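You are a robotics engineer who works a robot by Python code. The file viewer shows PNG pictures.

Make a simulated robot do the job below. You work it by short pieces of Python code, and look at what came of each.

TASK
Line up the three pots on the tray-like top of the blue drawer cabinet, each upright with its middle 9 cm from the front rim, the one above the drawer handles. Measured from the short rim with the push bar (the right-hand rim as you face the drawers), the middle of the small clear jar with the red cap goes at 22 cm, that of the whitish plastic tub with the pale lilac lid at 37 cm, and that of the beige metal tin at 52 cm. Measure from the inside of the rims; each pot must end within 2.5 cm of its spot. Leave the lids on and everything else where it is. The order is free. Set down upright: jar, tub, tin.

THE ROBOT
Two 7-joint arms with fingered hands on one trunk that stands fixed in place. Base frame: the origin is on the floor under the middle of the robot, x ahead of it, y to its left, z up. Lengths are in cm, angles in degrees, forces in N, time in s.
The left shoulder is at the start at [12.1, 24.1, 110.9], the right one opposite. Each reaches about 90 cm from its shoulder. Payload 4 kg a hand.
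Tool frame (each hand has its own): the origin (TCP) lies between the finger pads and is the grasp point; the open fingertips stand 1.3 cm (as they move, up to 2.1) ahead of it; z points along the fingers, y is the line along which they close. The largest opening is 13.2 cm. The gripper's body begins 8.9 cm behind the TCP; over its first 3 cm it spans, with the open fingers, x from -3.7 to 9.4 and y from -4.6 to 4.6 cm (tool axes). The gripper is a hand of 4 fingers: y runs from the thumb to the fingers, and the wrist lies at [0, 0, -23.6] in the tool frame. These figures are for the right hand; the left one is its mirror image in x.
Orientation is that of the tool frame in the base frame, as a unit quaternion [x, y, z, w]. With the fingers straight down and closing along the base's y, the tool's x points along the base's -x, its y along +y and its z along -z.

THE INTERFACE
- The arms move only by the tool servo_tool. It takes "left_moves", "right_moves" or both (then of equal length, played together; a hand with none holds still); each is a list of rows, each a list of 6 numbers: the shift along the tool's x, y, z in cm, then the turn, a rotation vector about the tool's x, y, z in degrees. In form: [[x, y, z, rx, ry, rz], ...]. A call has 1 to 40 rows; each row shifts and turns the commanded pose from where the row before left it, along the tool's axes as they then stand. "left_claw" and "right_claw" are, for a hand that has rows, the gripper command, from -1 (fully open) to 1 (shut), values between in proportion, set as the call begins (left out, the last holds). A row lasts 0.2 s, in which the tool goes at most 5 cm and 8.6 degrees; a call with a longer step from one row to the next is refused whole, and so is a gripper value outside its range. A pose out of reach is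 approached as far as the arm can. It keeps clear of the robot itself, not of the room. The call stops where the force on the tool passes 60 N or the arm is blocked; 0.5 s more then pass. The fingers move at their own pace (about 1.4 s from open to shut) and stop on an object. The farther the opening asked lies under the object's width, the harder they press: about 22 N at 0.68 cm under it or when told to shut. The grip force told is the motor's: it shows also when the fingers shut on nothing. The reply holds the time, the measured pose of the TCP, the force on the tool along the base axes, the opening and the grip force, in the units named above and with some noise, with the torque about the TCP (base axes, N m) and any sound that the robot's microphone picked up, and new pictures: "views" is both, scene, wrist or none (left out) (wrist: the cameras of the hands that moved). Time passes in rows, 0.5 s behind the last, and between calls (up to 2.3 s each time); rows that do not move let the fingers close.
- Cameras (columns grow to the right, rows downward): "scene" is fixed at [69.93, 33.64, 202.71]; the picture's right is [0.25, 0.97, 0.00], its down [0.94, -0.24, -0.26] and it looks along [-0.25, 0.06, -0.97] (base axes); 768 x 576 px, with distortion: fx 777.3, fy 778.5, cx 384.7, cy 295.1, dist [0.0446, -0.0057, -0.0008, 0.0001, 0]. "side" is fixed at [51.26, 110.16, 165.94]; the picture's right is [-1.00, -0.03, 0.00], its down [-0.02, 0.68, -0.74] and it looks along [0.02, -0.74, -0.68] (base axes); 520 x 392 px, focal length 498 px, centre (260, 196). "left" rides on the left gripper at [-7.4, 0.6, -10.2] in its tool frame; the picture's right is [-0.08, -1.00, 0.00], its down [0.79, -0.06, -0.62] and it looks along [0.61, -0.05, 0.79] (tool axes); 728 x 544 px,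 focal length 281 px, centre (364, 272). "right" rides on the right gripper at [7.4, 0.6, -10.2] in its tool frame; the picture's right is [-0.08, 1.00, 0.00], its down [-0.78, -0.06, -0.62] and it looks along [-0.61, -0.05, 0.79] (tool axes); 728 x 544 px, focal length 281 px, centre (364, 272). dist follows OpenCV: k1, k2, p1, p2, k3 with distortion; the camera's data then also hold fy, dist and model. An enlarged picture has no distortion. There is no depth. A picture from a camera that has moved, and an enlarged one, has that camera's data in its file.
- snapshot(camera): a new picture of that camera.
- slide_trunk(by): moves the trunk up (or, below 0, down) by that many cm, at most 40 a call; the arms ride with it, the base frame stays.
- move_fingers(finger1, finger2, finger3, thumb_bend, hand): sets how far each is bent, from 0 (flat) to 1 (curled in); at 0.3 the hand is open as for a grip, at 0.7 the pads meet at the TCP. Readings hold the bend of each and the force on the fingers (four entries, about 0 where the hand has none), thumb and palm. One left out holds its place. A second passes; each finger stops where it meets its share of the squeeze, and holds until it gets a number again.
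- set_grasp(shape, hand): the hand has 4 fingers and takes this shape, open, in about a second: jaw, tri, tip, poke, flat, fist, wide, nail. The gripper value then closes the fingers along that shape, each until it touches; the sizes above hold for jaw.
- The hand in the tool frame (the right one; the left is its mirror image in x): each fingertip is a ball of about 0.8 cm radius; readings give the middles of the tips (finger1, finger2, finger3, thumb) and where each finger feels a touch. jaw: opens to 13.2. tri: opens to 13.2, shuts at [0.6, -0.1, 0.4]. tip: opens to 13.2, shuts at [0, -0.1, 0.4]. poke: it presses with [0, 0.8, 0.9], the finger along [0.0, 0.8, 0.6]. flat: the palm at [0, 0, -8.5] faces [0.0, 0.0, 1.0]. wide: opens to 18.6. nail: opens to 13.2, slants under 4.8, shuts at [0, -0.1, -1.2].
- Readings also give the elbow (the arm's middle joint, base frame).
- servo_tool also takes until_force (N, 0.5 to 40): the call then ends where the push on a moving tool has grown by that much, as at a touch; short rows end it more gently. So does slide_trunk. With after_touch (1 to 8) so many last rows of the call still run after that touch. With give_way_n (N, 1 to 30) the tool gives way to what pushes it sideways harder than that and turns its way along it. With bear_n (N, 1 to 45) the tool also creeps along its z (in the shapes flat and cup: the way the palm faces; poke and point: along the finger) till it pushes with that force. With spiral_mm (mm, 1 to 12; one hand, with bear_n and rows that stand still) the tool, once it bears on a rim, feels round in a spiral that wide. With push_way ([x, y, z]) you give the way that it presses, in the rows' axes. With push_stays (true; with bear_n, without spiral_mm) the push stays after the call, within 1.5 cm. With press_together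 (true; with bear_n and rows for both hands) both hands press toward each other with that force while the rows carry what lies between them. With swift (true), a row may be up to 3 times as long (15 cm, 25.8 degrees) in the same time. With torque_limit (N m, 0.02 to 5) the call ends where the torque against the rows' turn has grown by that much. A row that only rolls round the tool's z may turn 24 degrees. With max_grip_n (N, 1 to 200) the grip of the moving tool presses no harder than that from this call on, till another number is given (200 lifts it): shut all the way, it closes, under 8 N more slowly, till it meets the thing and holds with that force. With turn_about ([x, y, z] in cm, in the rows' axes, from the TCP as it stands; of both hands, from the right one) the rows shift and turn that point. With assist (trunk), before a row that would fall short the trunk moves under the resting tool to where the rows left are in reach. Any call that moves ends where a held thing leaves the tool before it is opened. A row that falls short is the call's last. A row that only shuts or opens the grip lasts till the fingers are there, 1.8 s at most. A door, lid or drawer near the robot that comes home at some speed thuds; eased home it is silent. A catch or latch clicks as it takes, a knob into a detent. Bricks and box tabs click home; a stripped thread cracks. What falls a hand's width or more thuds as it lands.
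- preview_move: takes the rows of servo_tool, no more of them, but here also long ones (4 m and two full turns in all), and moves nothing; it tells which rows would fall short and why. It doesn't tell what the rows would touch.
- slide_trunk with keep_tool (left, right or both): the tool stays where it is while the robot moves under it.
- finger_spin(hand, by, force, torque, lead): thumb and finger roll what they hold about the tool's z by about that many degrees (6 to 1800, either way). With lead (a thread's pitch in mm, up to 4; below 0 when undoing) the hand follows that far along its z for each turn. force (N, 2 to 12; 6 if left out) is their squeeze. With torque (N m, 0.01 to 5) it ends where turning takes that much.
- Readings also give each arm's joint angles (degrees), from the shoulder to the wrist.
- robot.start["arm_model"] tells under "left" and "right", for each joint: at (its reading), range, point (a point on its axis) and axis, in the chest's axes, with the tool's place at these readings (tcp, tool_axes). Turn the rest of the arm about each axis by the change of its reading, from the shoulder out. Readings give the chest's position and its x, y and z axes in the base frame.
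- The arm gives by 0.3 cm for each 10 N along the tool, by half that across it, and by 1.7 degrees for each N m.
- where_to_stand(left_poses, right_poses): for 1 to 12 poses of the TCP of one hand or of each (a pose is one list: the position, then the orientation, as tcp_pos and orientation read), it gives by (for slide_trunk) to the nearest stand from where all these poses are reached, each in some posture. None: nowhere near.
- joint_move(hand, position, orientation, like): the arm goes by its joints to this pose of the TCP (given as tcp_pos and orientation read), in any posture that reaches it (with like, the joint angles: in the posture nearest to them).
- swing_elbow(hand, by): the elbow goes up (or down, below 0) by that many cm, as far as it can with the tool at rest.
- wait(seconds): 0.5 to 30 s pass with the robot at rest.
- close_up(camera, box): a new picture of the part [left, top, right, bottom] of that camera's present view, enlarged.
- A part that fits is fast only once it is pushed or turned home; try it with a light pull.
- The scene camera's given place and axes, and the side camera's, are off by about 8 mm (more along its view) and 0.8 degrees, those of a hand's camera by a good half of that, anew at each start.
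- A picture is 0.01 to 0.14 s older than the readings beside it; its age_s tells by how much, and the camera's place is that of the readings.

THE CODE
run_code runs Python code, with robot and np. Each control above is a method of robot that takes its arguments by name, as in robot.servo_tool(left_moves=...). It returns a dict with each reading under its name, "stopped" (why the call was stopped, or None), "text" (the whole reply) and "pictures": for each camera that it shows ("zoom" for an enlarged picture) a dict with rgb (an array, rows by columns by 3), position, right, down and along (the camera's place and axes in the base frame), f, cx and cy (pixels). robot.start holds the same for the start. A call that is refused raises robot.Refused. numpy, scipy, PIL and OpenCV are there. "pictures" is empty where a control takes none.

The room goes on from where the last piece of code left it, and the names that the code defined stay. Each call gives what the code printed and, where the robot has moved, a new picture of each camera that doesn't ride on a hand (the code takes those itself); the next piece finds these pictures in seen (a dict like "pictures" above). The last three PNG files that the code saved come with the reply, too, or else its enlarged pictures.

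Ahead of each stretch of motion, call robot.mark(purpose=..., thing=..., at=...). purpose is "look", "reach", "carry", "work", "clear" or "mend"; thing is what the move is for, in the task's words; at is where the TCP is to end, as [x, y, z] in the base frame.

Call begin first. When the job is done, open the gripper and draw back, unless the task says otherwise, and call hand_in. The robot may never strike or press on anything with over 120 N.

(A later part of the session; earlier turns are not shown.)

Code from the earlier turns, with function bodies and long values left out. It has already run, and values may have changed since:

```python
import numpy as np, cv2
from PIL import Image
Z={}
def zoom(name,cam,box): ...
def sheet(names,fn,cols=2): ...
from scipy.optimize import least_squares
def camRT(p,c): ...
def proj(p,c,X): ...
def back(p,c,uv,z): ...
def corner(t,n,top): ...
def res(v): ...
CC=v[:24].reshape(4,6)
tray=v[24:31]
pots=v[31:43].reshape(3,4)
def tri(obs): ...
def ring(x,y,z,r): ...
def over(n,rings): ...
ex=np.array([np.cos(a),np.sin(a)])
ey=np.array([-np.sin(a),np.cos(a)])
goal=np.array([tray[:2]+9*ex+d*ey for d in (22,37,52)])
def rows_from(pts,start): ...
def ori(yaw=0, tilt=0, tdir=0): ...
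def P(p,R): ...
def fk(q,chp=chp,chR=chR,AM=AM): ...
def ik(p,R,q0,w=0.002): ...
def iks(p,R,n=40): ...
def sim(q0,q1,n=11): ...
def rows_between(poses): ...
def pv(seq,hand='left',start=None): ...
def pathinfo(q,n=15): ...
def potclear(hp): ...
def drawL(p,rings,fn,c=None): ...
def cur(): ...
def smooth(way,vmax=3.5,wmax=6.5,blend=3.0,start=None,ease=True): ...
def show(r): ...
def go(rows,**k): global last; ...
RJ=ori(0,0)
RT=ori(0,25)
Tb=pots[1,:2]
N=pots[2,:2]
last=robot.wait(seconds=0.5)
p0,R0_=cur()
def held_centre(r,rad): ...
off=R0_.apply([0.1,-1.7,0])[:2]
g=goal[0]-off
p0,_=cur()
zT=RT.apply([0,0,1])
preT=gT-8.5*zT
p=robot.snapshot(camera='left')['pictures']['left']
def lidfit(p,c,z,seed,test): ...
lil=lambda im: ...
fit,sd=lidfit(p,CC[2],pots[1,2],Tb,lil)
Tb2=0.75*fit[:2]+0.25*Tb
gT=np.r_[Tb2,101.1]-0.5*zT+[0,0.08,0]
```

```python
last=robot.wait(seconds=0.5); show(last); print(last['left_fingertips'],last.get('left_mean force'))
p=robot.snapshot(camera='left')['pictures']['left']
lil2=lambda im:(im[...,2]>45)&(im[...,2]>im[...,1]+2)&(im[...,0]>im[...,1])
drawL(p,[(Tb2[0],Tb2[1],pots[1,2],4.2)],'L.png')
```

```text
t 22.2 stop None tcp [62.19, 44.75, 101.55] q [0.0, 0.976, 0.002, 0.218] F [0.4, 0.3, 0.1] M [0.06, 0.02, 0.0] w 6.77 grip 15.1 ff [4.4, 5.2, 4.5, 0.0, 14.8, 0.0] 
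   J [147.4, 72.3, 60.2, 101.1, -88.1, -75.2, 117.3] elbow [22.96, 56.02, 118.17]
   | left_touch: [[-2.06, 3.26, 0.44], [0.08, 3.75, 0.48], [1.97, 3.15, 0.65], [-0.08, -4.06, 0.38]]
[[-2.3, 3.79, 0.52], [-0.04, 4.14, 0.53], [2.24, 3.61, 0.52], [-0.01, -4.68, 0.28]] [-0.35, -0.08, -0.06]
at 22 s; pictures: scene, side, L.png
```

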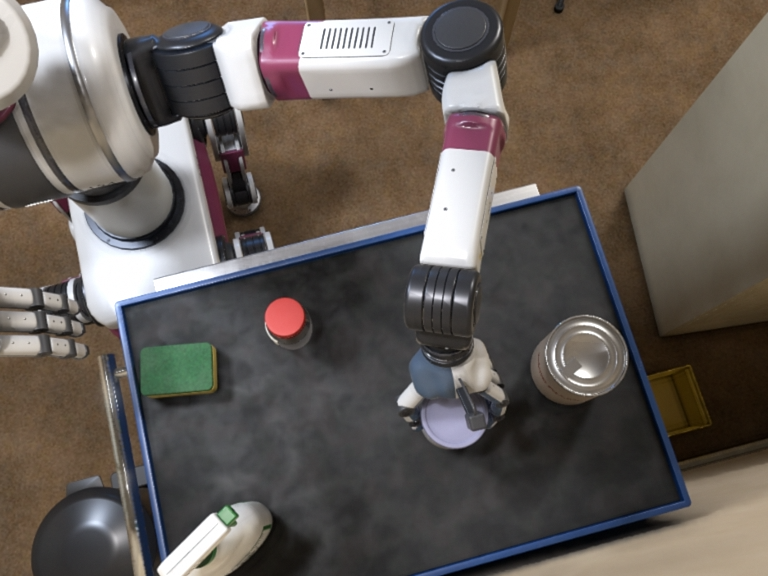

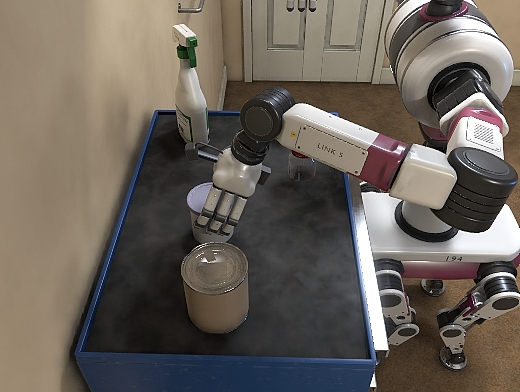

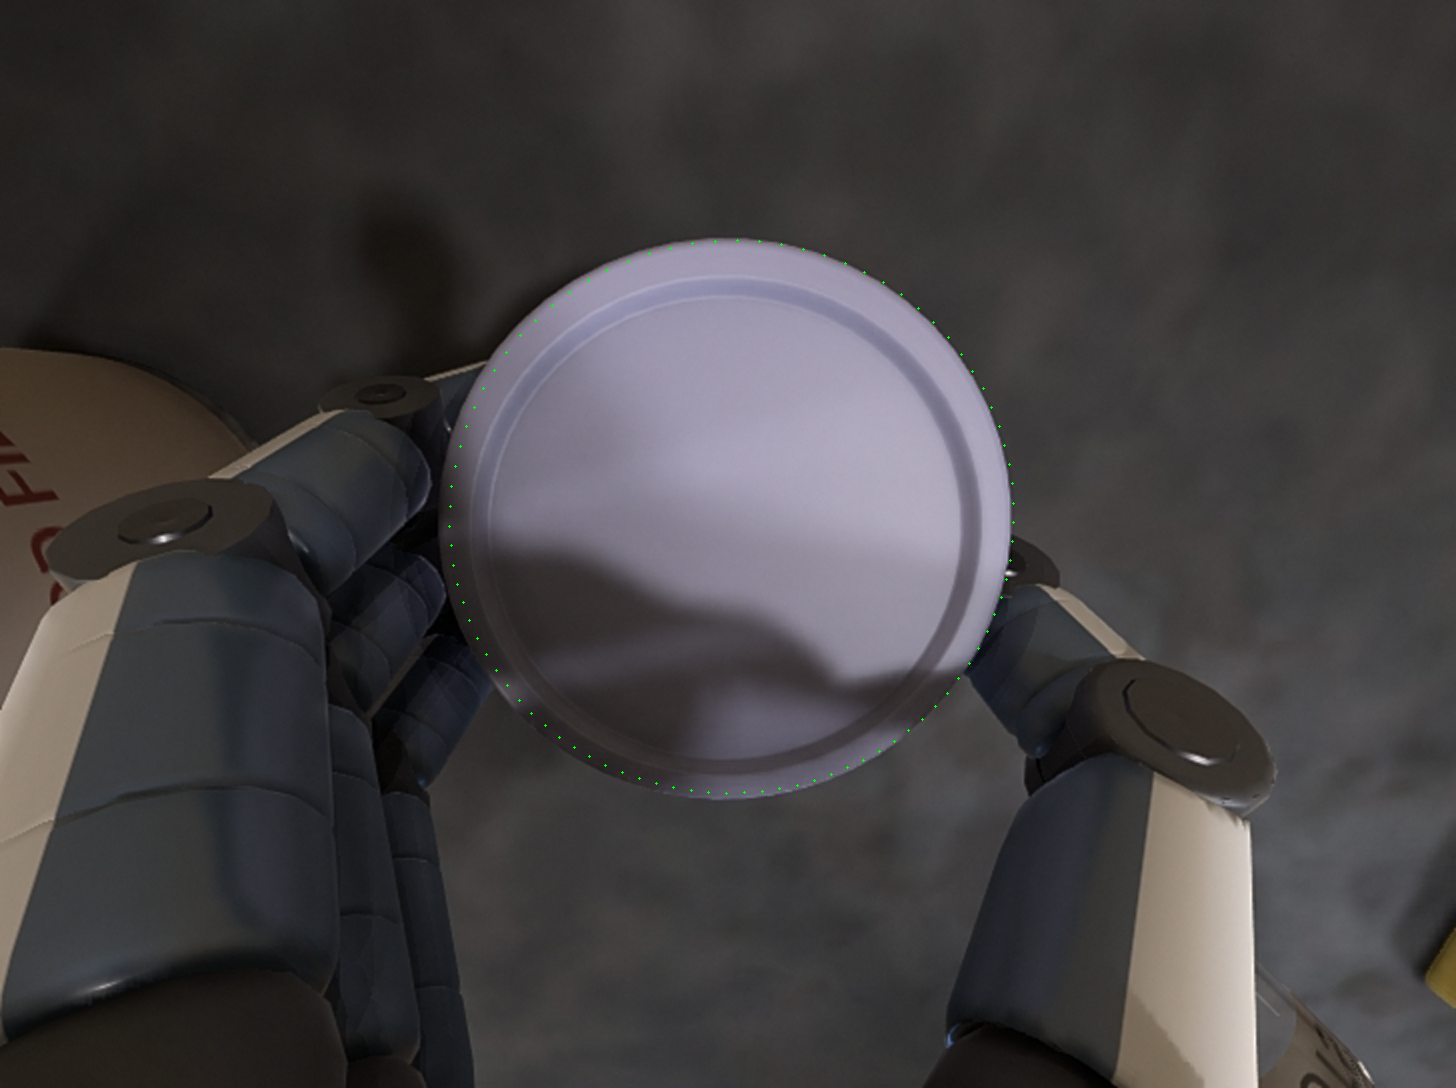

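```python
p0,_=cur(); g=goal[1]-(np.array([62.37,44.63])-p0[:2])
robot.mark(purpose='carry',thing='whitish plastic tub with the pale lilac lid',at=[float(g[0]),float(g[1]),float(p0[2])])
go(smooth([([*p0[:2],p0[2]+3.3],RT),([*g,p0[2]+3.3],RT),([*g,p0[2]+0.9],RT)],vmax=2.4,blend=2.0))
dn=[float(a) for a in cur()[1].inv().apply([0,0,-0.25])]+[0,0,0]
if last['stopped'] is None: go([dn]*6,until_force=3.0,views='wrist')
p=robot.snapshot(camera='left')['pictures']['left']
drawL(p,[(*goal[1],pots[1,2],4.2)],'L.png')
```

```text
t 26.1 stop None tcp [45.29, 41.72, 102.66] q [0.0, 0.976, 0.002, 0.216] F [1.0, -1.0, -3.1] M [0.02, 0.02, 0.0] w 6.77 grip 15.2 ff [4.9, 5.2, 5.0, 0.0, 14.9, 0.0] 
   J [155.3, 95.9, 68.2, 133.1, -89.5, -94.5, 127.7] elbow [12.0, 58.12, 110.39]
   | left_touch: [[-1.98, 3.23, 0.43], [0.03, 3.64, 0.47], [2.02, 3.08, 0.63], [-0.09, -4.21, 0.39]]
   | left joints allow a turn about the tool's z of: [300.0, -40.0]
t 27.6 stop stopped in row 5 (left hand): the force on the tool changed by as much as was asked; the commanded pose now lies on the row's line, as far along as the tool got tcp [45.16, 41.75, 101.68] q [0.0, 0.976, 0.003, 0.216] F [0.4, 0.4, -1.8] M [0.05, 0.03, -0.01] w 6.77 grip 14.8 ff [4.8, 5.3, 5.0, 0.0, 15.1, 0.0] 
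   J [154.5, 96.8, 67.4, 133.9, -90.8, -93.6, 127.6] elbow [11.58, 58.8, 110.05]
   | left_touch: [[-2.0, 3.19, 0.42], [0.07, 3.66, 0.47], [2.04, 3.06, 0.64], [-0.14, -4.08, 0.42]]
   | left joints allow a turn about the tool's z of: [300.0, -40.0]
   | stopped in row 5 (left hand): the force on the tool changed by as much as was asked; the commanded pose now lies on the row's line, as far along as the tool got
at 28 s; pictures: scene, side, L.png
```

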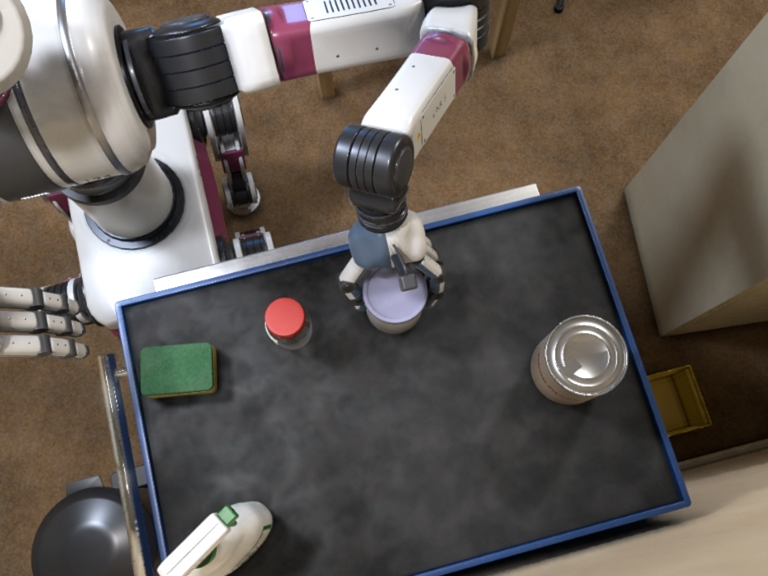

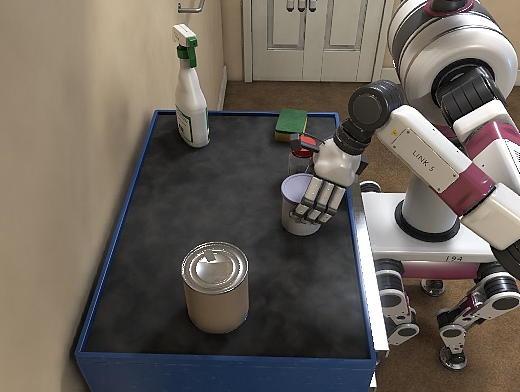

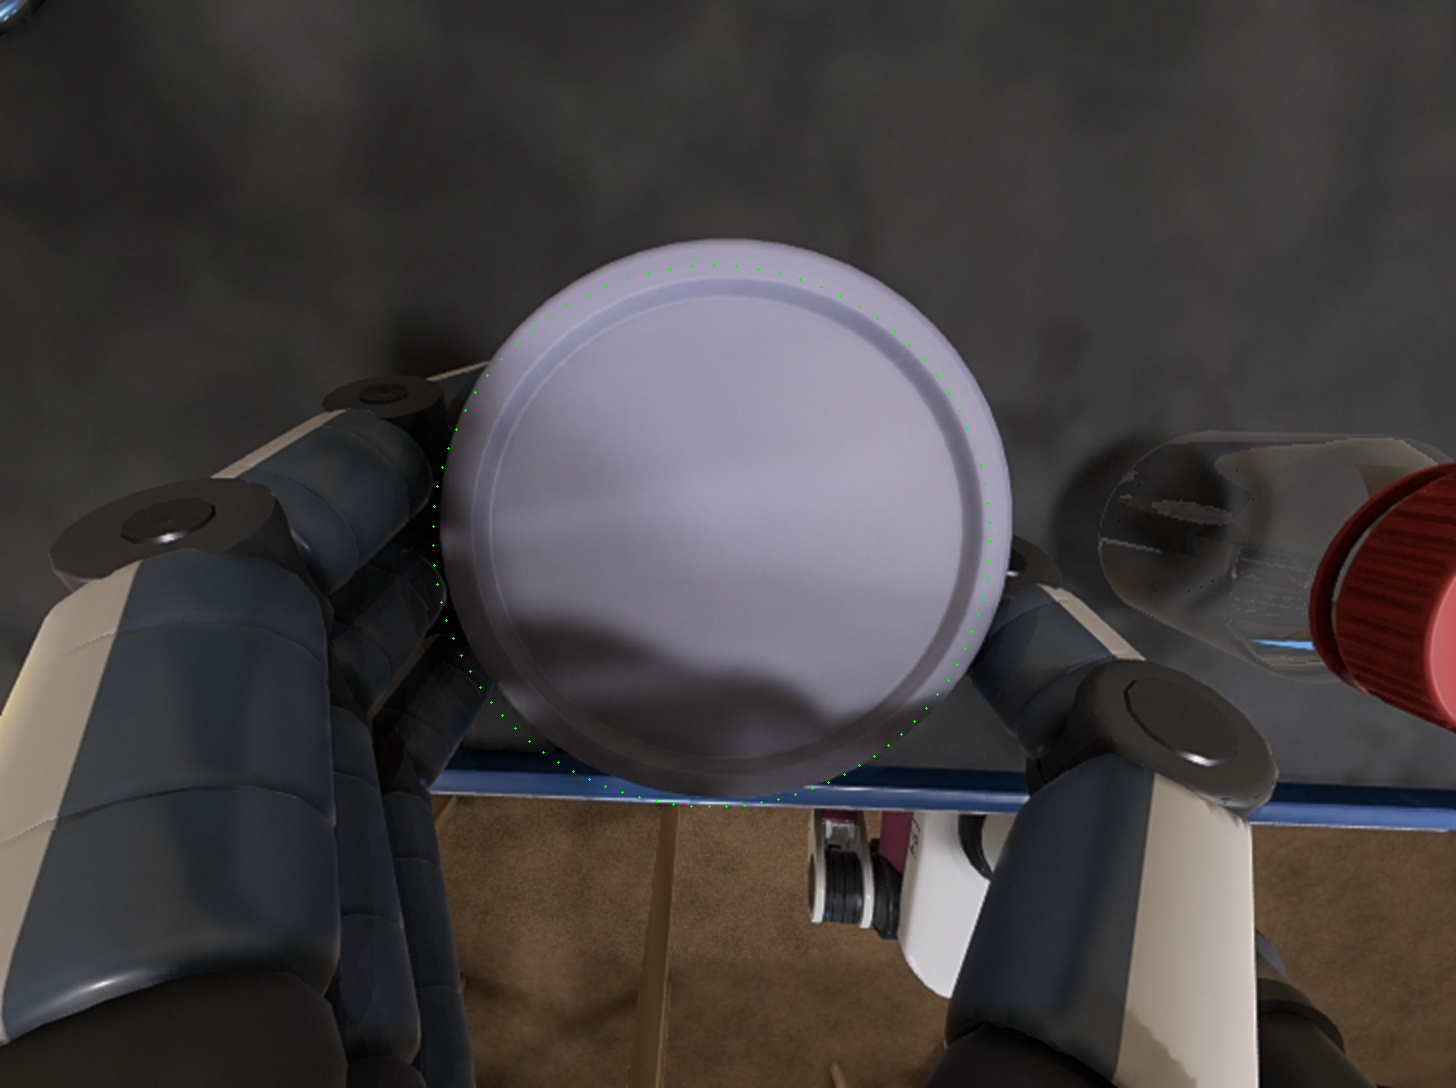

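```python
p0,_=cur(); RN=ori(0,38); zN=RN.apply([0,0,1]); N2=N+[-0.2,0]
gN=np.r_[N2,103.8]-0.5*zN; preN=gN-9.5*zN; print(gN,preN)
up=p0-9.5*zT*np.array([0.4,1,1])
r=pv([(up,RT),(preN+[-1,-2,0.8],RN),(preN,RN),(gN,RN),(gN+[0,0,3],RN),([goal[2,0]-.3,goal[2,1],107],RN),([goal[2,0]-.3,goal[2,1],104],RN),([goal[2,0]-4,goal[2,1],116],RN)],start=cur())
assert 'every row' in r['text']
robot.mark(purpose='clear',thing='whitish plastic tub with the pale lilac lid',at=[float(a) for a in up])
go([[0]*6],left_claw=-1)
robot.mark(purpose='reach',thing='beige metal tin',at=[float(a) for a in gN])
go(smooth([(up,RT),(preN+[-1,-2,0.8],RN),(preN,RN)],vmax=3.3,blend=2.5))
p=robot.snapshot(camera='left')['pictures']['left']; LN=p
drawL(p,[(*N2,*pots[2,2:]),(*N2,96.7,5.0),(*goal[1],pots[1,2],4.2)],'L.png')
```

```text
[ 59.47  62.15 104.19] [ 53.62  62.15 111.68]
    every row is in reach
t 29.9 stop None tcp [45.1, 41.88, 101.53] q [0.0, 0.976, 0.002, 0.217] F [0.1, -0.1, -0.4] M [0.03, 0.02, 0.03] w 13.17 grip 0.0 ff [0.0, 0.0, 0.0, 0.0, 0.1, 0.0] 
   J [154.6, 97.1, 67.5, 134.1, -90.8, -93.7, 127.5] elbow [11.46, 58.36, 109.87]
   | left joints allow a turn about the tool's z of: [300.0, -40.0]
t 32.7 stop None tcp [53.37, 62.17, 111.8] q [0.0, 0.946, -0.002, 0.324] F [-0.4, 0.5, 0.1] M [0.02, 0.0, -0.01] w 13.17 grip 0.1 ff [0.1, 0.0, 0.1, 0.0, 0.1, 0.0] 
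   J [157.2, 92.5, 73.9, 91.2, -90.5, -88.1, 88.9] elbow [13.26, 58.6, 111.9]
   | left joints allow a turn about the tool's z of: [260.0, -80.0]
at 33 s; pictures: scene, side, L.png
```

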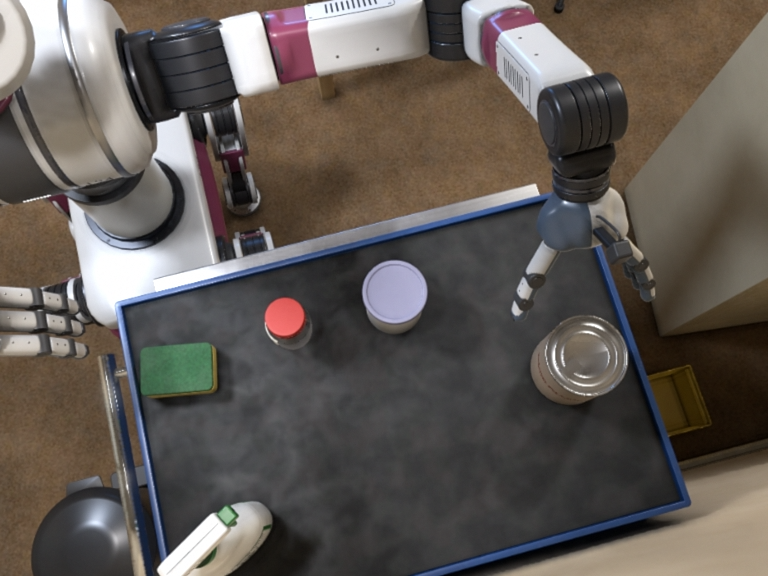

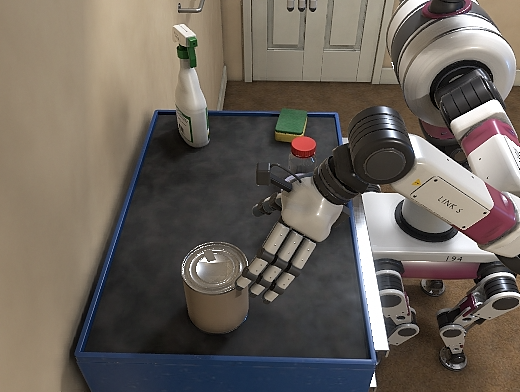

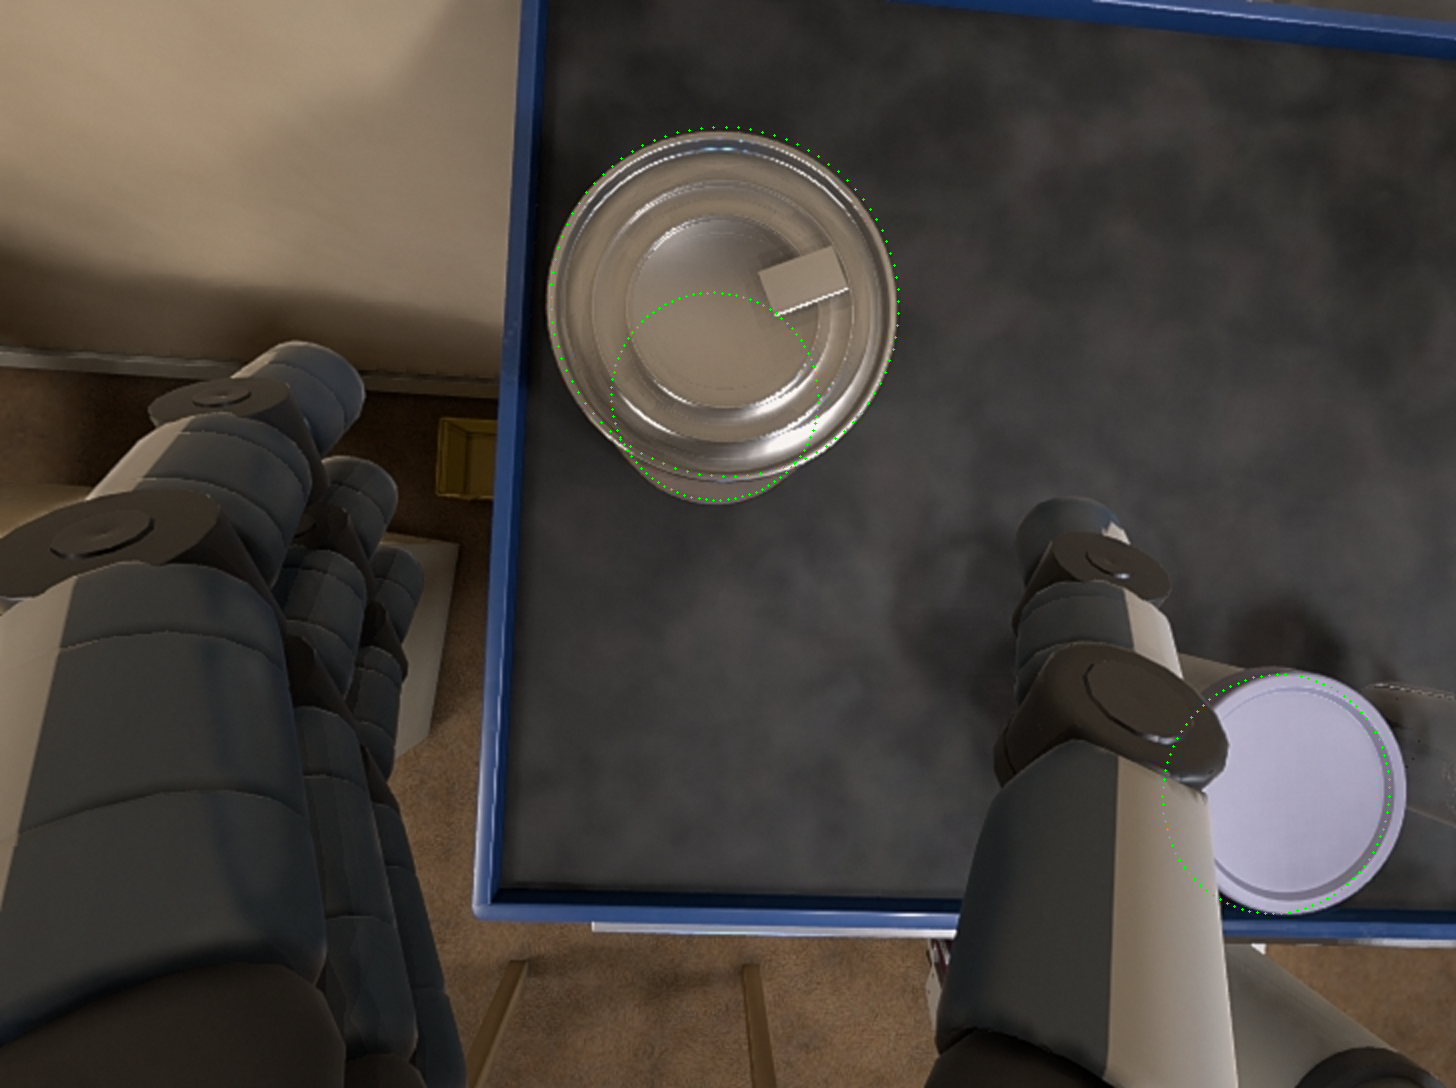

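```python
N3=np.array([59.67,62.2]); gN=np.r_[N3,103.8]-0.5*zN+[0,0.05,0]
robot.mark(purpose='reach',thing='beige metal tin',at=[float(a) for a in gN])
go(smooth([(gN,RN)],vmax=2.2))
go([[0]*6]*4,left_claw=1,max_grip_n=200,views='wrist')
print(last['left_fingertips'])
p=robot.snapshot(camera='left')['pictures']['left']
drawL(p,[(*N3,*pots[2,2:])],'L.png')
zoom('dN2','side',[150,205,320,333]); Image.fromarray(Z['dN2']['rgb']).save('a.png')
```

```text
t 34.5 stop None tcp [59.34, 62.13, 103.99] q [0.0, 0.946, -0.002, 0.324] F [-0.2, 0.2, 0.2] M [0.01, -0.01, 0.01] w 13.17 grip 0.1 ff [0.1, 0.1, 0.0, 0.0, 0.0, 0.1] 
   J [149.1, 89.2, 64.7, 87.9, -89.1, -70.8, 88.6] elbow [15.24, 58.5, 112.61]
   | left joints allow a turn about the tool's z of: [260.0, -80.0]
t 37.3 stop None tcp [59.32, 62.14, 104.0] q [0.0, 0.946, -0.002, 0.324] F [0.7, 0.1, 0.2] M [-0.04, 0.02, -0.08] w 8.94 grip 22.1 ff [6.7, 6.8, 7.3, 0.0, 20.5, 0.0] 
   J [149.1, 89.3, 64.7, 87.9, -89.1, -70.8, 88.5] elbow [15.24, 58.5, 112.61]
   | left_touch: [[-2.11, 4.66, 0.37], [0.01, 4.86, 0.57], [2.24, 4.52, 0.6], [0.01, -5.02, 0.46]]
   | left joints allow a turn about the tool's z of: [260.0, -80.0]
[[-2.34, 5.06, 0.48], [-0.08, 5.42, 0.53], [2.28, 4.97, 0.58], [0.03, -5.71, 0.33]]
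dN2 (392, 520, 3) {'position': array([ 51.26, 110.16, 165.94]), 'right': array([-1.  , -0.03,  0.  ]), 'down': array([-0.02,  0.68, -0.74]), 'along': array([ 0.02, -0.74, -0.68]), 'f': np.float64(1523.8), 'cx': np.float64(336.5), 'cy': np.float64(-27.3), 'age_s': np.float64(0.029)}
at 37 s; pictures: scene, side, L.png, a.png
```

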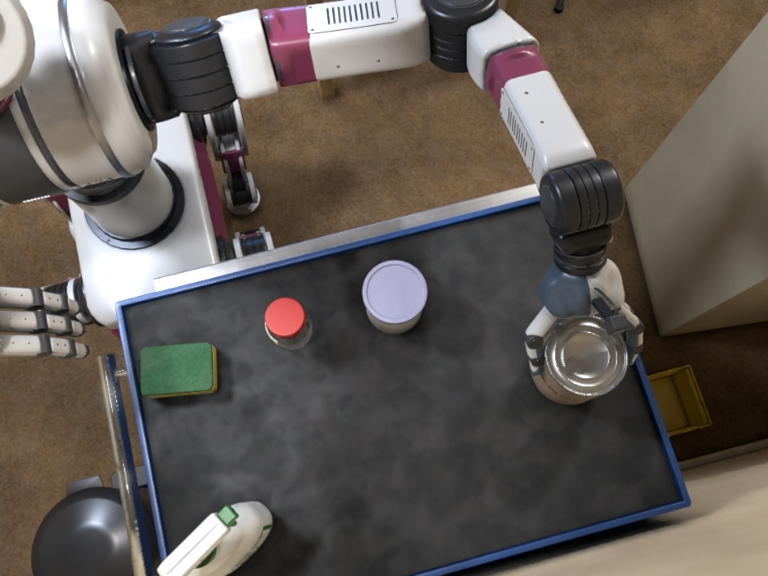

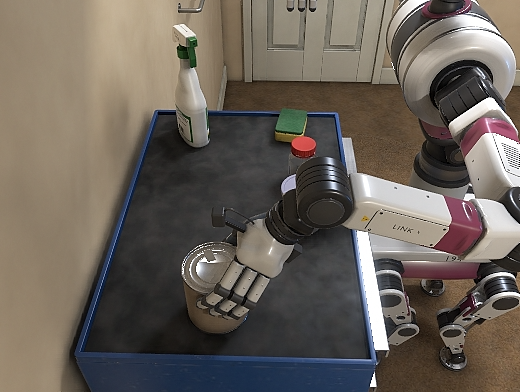

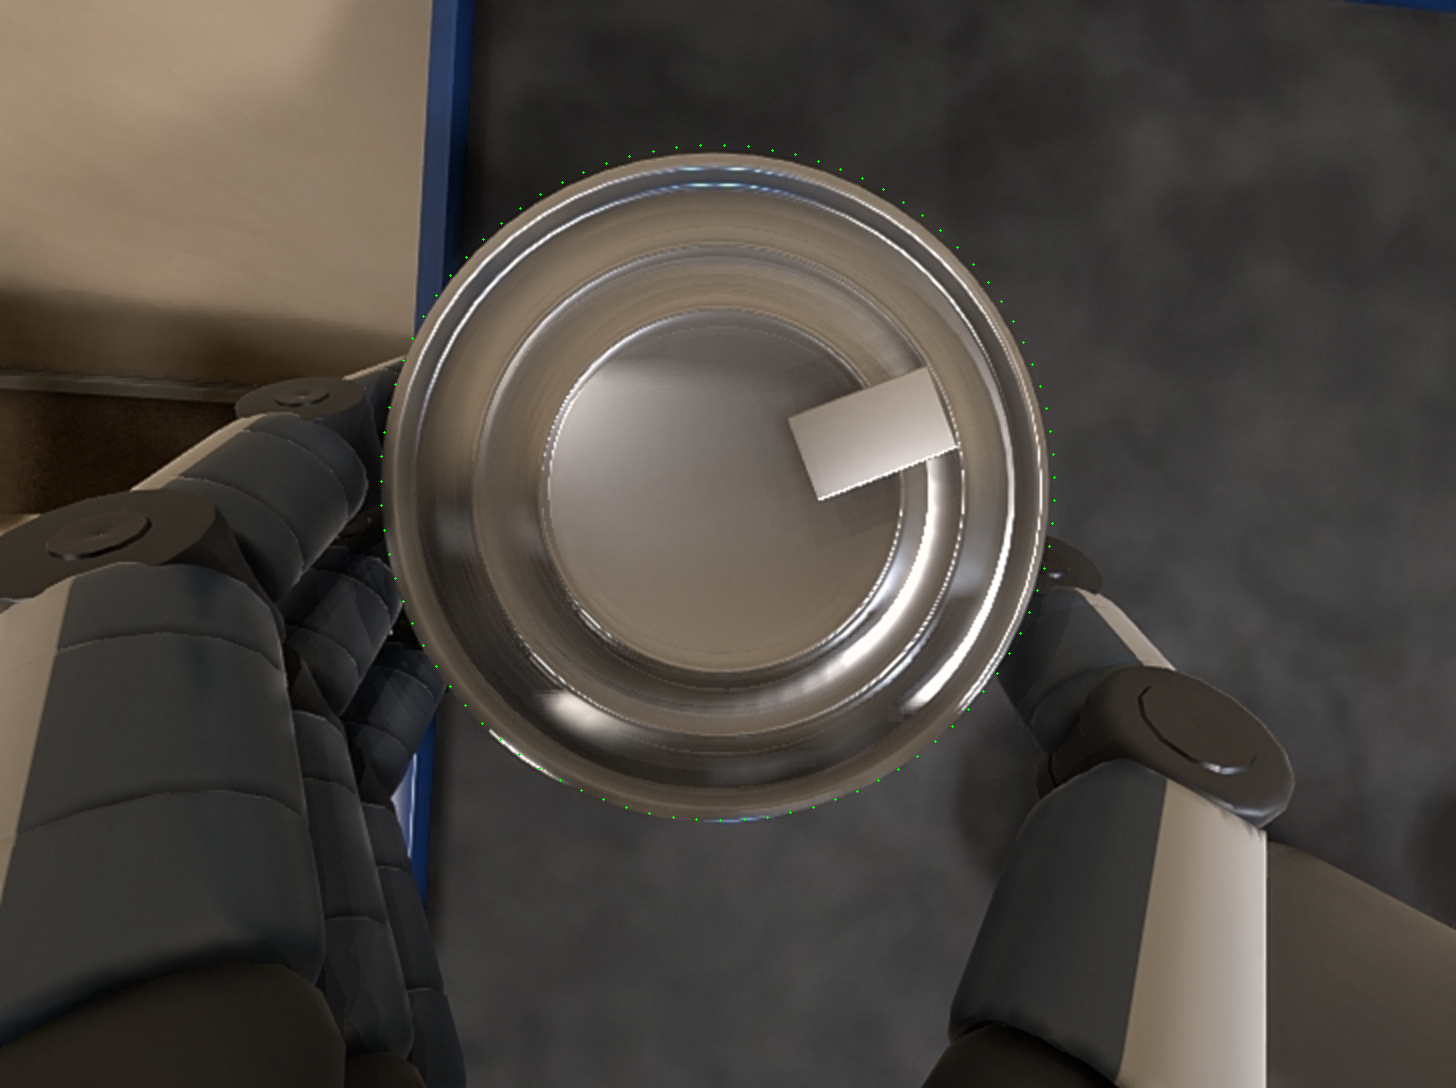

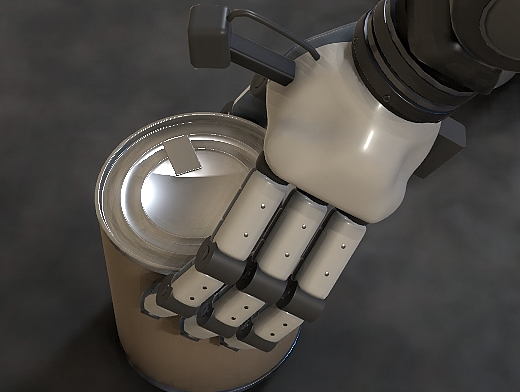

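```python
p0,_=cur(); g=goal[2]-(np.array([59.65,62.2])-p0[:2])
robot.mark(purpose='carry',thing='beige metal tin',at=[float(g[0]),float(g[1]),float(p0[2])])
go(smooth([([*p0[:2],p0[2]+3.3],RN),([*g,p0[2]+3.3],RN),([*g,p0[2]+1.0],RN)],vmax=2.1,blend=2.0))
dn=[float(a) for a in cur()[1].inv().apply([0,0,-0.25])]+[0,0,0]
wt=max(3.0,-last['left_ft_force'][2])
if last['stopped'] is None: go([dn]*7,until_force=float(wt),views='wrist')
p=robot.snapshot(camera='left')['pictures']['left']
drawL(p,[(*goal[2],pots[2,2],5.07)],'L.png')
zoom('dN3','side',[215,160,385,288]); Image.fromarray(Z['dN3']['rgb']).save('a.png')
```

```text
t 40.0 stop None tcp [44.71, 56.89, 104.83] q [-0.004, 0.945, 0.002, 0.328] F [0.8, 0.0, -5.2] M [-0.03, 0.0, -0.01] w 8.88 grip 22.5 ff [6.8, 6.6, 7.4, 0.0, 20.9, 0.0] 
   J [151.0, 112.0, 80.6, 118.0, -94.0, -89.9, 96.6] elbow [4.94, 57.12, 104.37]
   | left_touch: [[-2.07, 4.67, 0.37], [0.01, 4.85, 0.5], [2.16, 4.5, 0.6], [-0.06, -4.95, 0.21]]
   | left joints allow a turn about the tool's z of: [260.0, -70.0]
t 41.8 stop stopped in row 7 (left hand): the force on the tool changed by as much as was asked; the commanded pose now lies on the row's line, as far along as the tool got tcp [45.08, 56.86, 104.02] q [-0.004, 0.945, 0.001, 0.327] F [0.5, -0.5, -4.5] M [-0.06, 0.06, 0.04] w 8.85 grip 21.9 ff [7.7, 6.6, 7.2, 0.1, 21.7, 0.1] 
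   J [150.4, 112.4, 79.5, 118.1, -94.5, -88.4, 96.4] elbow [4.62, 57.17, 103.95]
   | left_touch: [[-2.05, 4.67, 0.43], [0.02, 4.9, 0.49], [2.3, 4.57, 0.61], [-0.02, -4.93, 0.25]]
   | left joints allow a turn about the tool's z of: [260.0, -70.0]
   | stopped in row 7 (left hand): the force on the tool changed by as much as was asked; the commanded pose now lies on the row's line, as far along as the tool got
dN3 (392, 520, 3) {'position': array([ 51.26, 110.16, 165.94]), 'right': array([-1.  , -0.03,  0.  ]), 'down': array([-0.02,  0.68, -0.74]), 'along': array([ 0.02, -0.74, -0.68]), 'f': np.float64(1523.8), 'cx': np.float64(137.6), 'cy': np.float64(110.4), 'age_s': np.float64(0.049)}
at 42 s; pictures: scene, side, L.png, a.png
```

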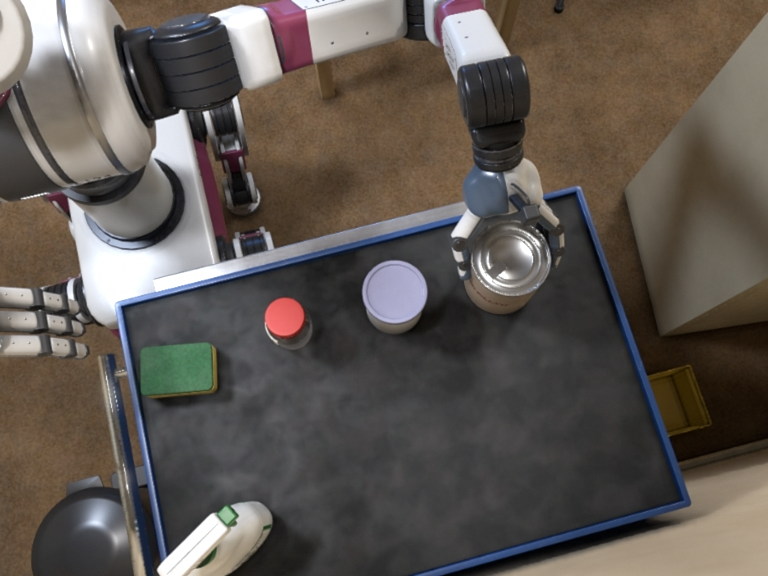

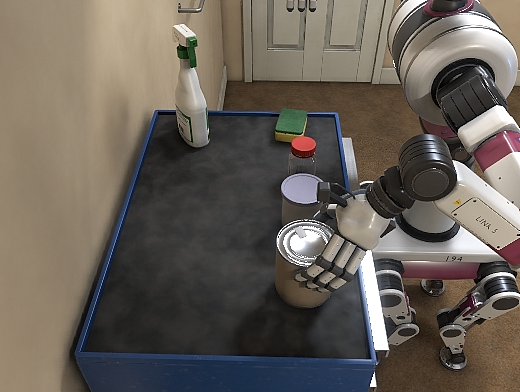

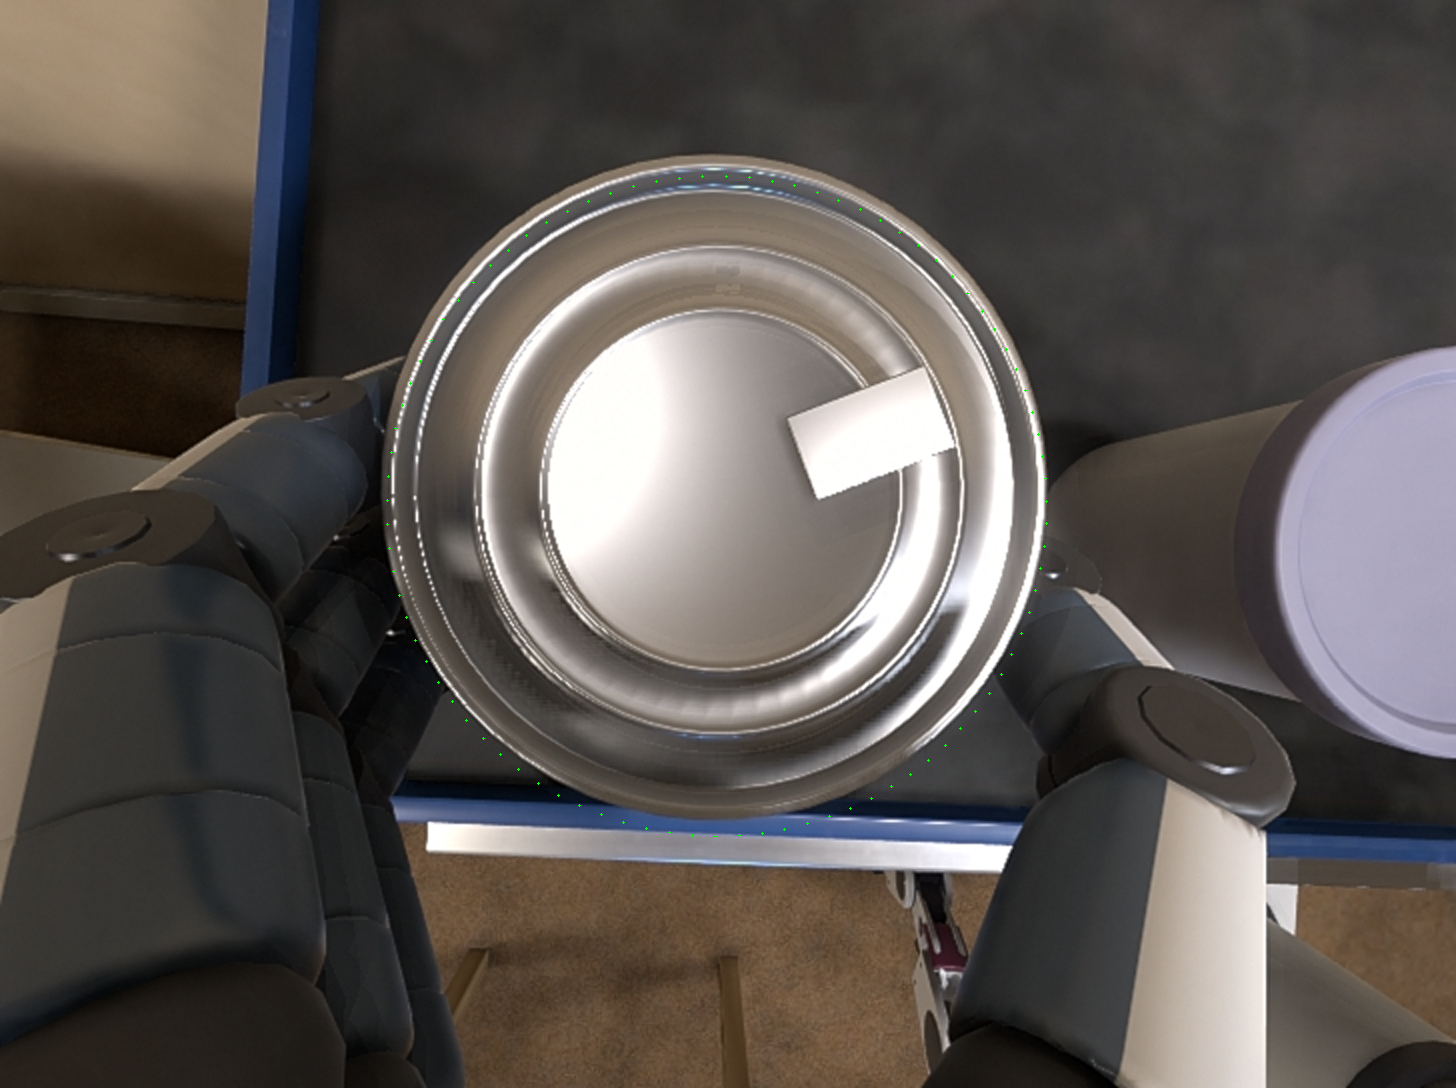

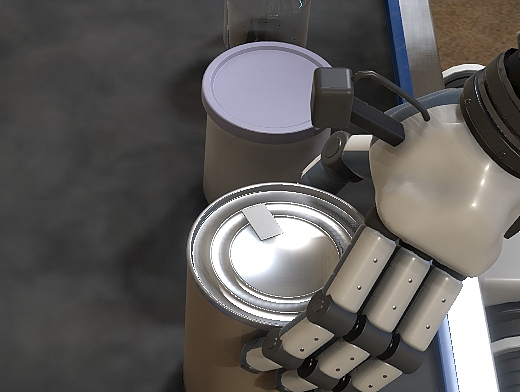

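```python
p0,_=cur(); a1=p0+[-3.5,0,7.5]; end=p0+[-7,0,17]
r=pv([(a1,RN),(end,RN)],start=cur()); assert 'every row' in r['text']
robot.mark(purpose='clear',thing='beige metal tin',at=[float(a) for a in end])
go([[0]*6],left_claw=-1)
go(smooth([(a1,RN),(end,RN)],vmax=3.0))
zoom('sJ9','scene',[225,275,353,371]); zoom('sT9','scene',[330,247,458,343]); zoom('sN9','scene',[438,215,574,317]); zoom('s9','scene',[90,150,650,570])
sheet(['sJ9','sT9','sN9','s9'],'a.png')
zoom('d9','side',[190,110,450,340]); Image.fromarray(Z['d9']['rgb']).resize((Z['d9']['rgb'].shape[1]*2,Z['d9']['rgb'].shape[0]*2),Image.LANCZOS).save('b.png')
```

```text
every row is in reach
t 43.2 stop None tcp [45.09, 56.71, 103.97] q [-0.003, 0.945, 0.003, 0.327] F [-0.6, 0.1, 0.2] M [-0.02, 0.02, 0.01] w 13.2 grip 0.0 ff [0.1, 0.1, 0.0, 0.0, 0.0, 0.1] 
   J [150.3, 112.5, 79.5, 118.4, -94.7, -88.3, 96.5] elbow [4.64, 57.04, 103.94]
   | left joints allow a turn about the tool's z of: [260.0, -70.0]
t 46.5 stop None tcp [38.06, 56.86, 121.01] q [0.0, 0.945, 0.001, 0.328] F [0.6, -0.1, -0.1] M [0.04, -0.03, 0.01] w 13.2 grip 0.1 ff [0.0, 0.0, 0.1, 0.0, 0.0, 0.0] 
   J [142.8, 97.8, 116.6, 105.6, -82.6, -114.8, 99.3] elbow [9.39, 58.27, 110.96]
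   | left joints allow a turn about the tool's z of: [270.0, -70.0]
sJ9 (576, 768, 3) {'position': array([ 69.93,  33.64, 202.71]), 'right': array([0.25, 0.97, 0.  ]), 'down': array([ 0.94, -0.24, -0.26]), 'along': array([-0.25,  0.07, -0.97]), 'f': np.float64(4674.1), 'cx': np.float64(958.5), 'cy': np.float64(120.3), 'age_s': np.float64(0.03)}
sT9 (576, 768, 3) {'position': array([ 69.93,  33.64, 202.71]), 'right': array([0.25, 0.97, 0.  ]), 'down': array([ 0.94, -0.24, -0.26]), 'along': array([-0.25,  0.07, -0.97]), 'f': np.float64(4667.1), 'cx': np.float64(328.2), 'cy': np.float64(288.4), 'age_s': np.float64(0.03)}
sN9 (576, 768, 3) {'position': array([ 69.93,  33.64, 202.71]), 'right': array([0.25, 0.97, 0.  ]), 'down': array([ 0.94, -0.24, -0.26]), 'along': array([-0.25,  0.07, -0.97]), 'f': np.float64(4396.5), 'cx': np.float64(-300.7), 'cy': np.float64(452.0), 'age_s': np.float64(0.03)}
s9 (576, 768, 3) {'position': array([ 69.93,  33.64, 202.71]), 'right': array([0.25, 0.97, 0.  ]), 'down': array([ 0.94, -0.24, -0.26]), 'along': array([-0.25,  0.07, -0.97]), 'f': np.float64(1071.6), 'cx': np.float64(403.8), 'cy': np.float64(199.3), 'age_s': np.float64(0.03)}
a.png 768 576
d9 (392, 520, 3) {'position': array([ 51.26, 110.16, 165.94]), 'right': array([-1.  , -0.03,  0.  ]), 'down': array([-0.02,  0.68, -0.74]), 'along': array([ 0.02, -0.74, -0.68]), 'f': np.float64(849.1), 'cx': np.float64(157.7), 'cy': np.float64(146.6), 'age_s': np.float64(0.046)}
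at 47 s; pictures: scene, side, a.png, b.png
```

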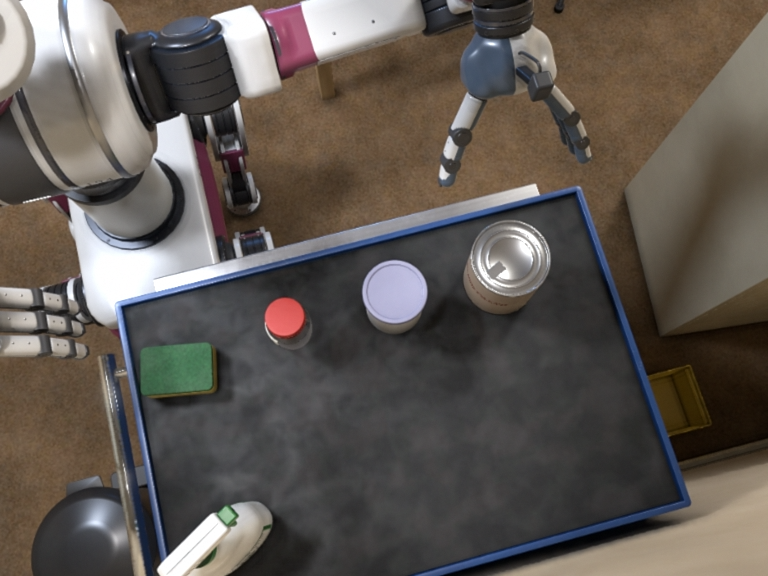

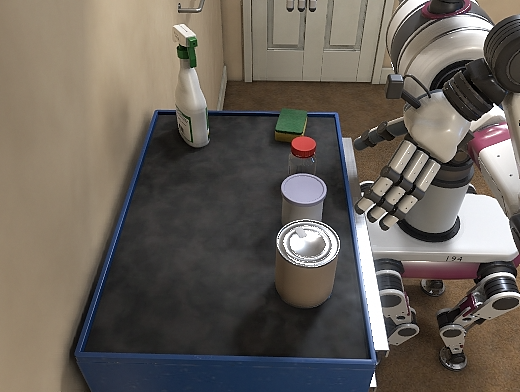

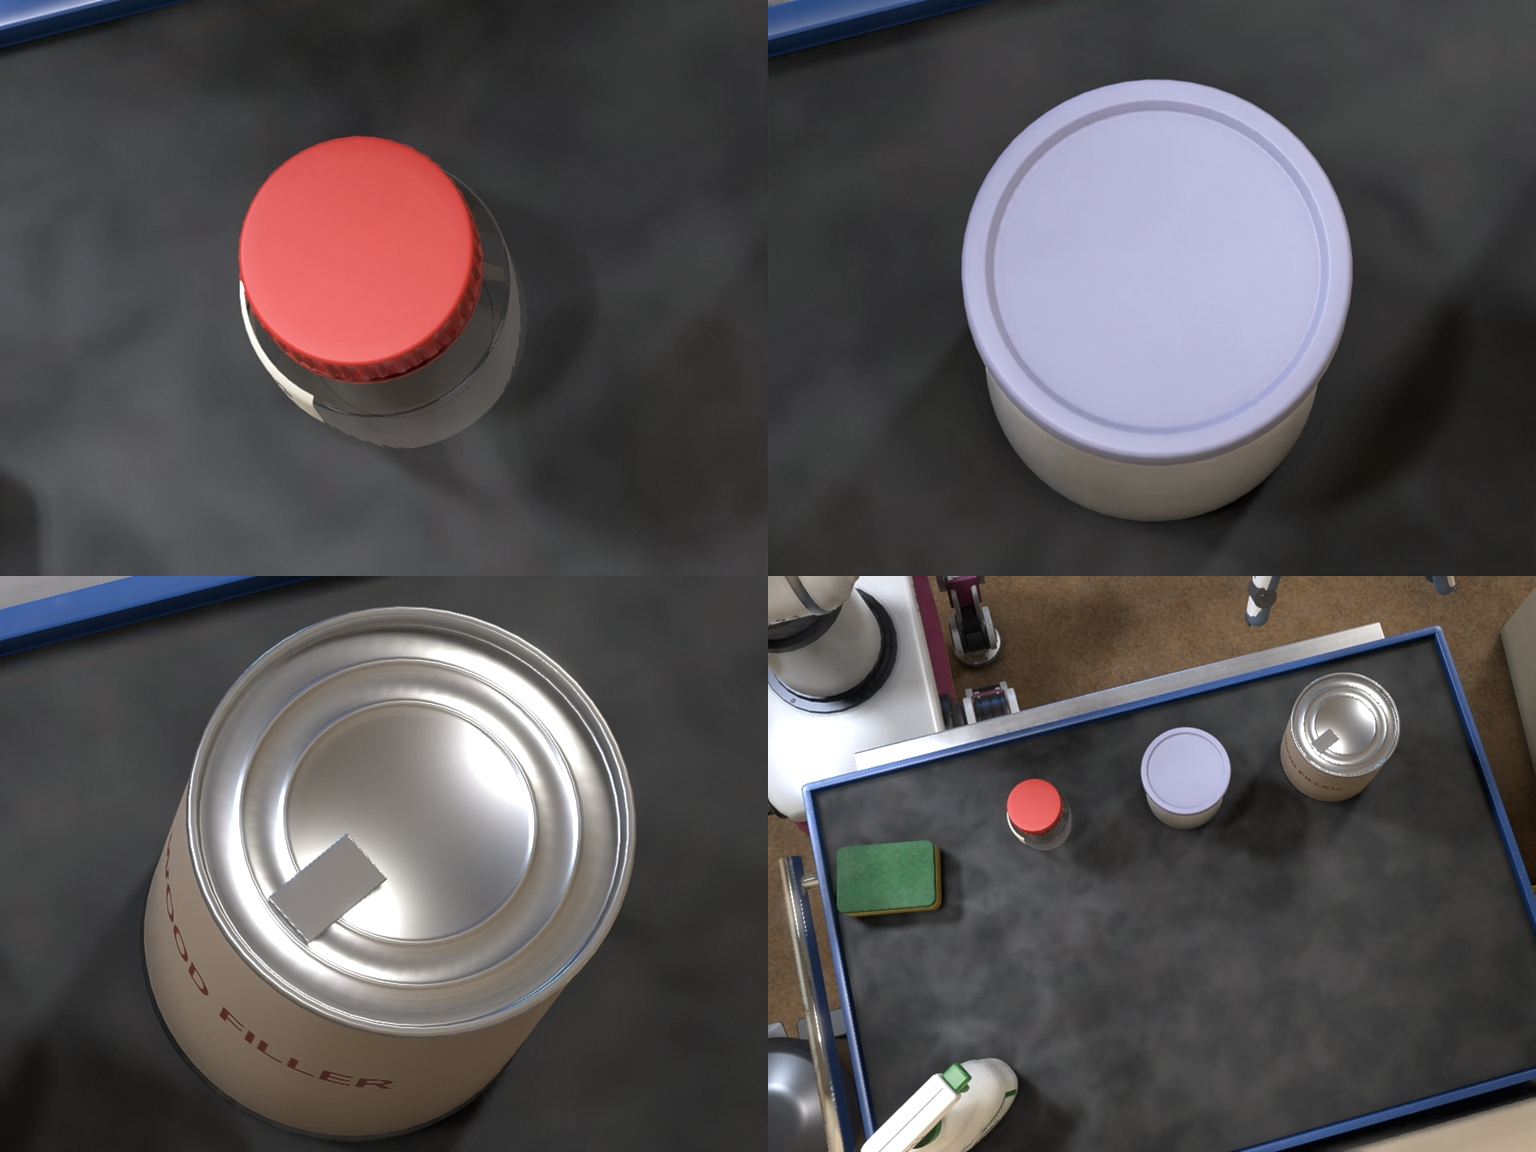

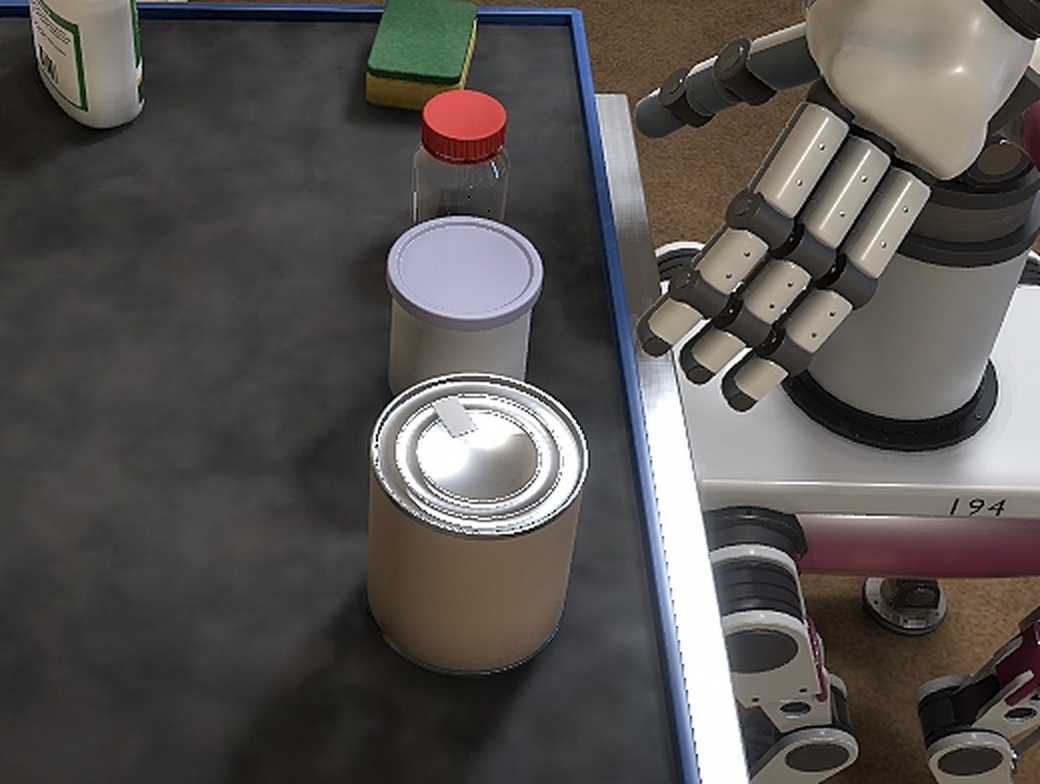

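```python
for nm,n,i,pts,dp in [('jar','sJ9',0,[(240,250),(357,137),(475,250),(358,365)],(464,116)),('tub','sT9',1,[(194,268),(388,79),(584,268),(390,457)],(465,267)),('tin','sN9',2,[(188,243),(405,30),(635,245),(420,460)],(479,454))]:
    Q=back(Z[n],CC[0],pts,pots[i,2])[:,:2]
    s=least_squares(lambda v:np.linalg.norm(Q-v[:2],axis=1)-v[2],[*goal[i],4]).x
    d=s[:2]-tray[:2]; d2=back(Z['d9'],CC[1],np.array(dp)/2,pots[i,2])[0,:2]-tray[:2]
    print(nm,'scene: front %.1f side %.1f r %.2f'%(d@ex,d@ey,s[2]),'| side cam: front %.1f side %.1f'%(d2@ex,d2@ey))
```

```text
jar scene: front 9.0 side 22.0 r 2.52 | side cam: front 9.0 side 22.1
tub scene: front 9.5 side 36.6 r 4.21 | side cam: front 9.5 side 36.6
tin scene: front 9.5 side 51.9 r 5.07 | side cam: front 9.6 side 52.0
at 47 s; pictures: none, as the robot has not moved
```

Request:
hand_in()

```text
Handed in.
```

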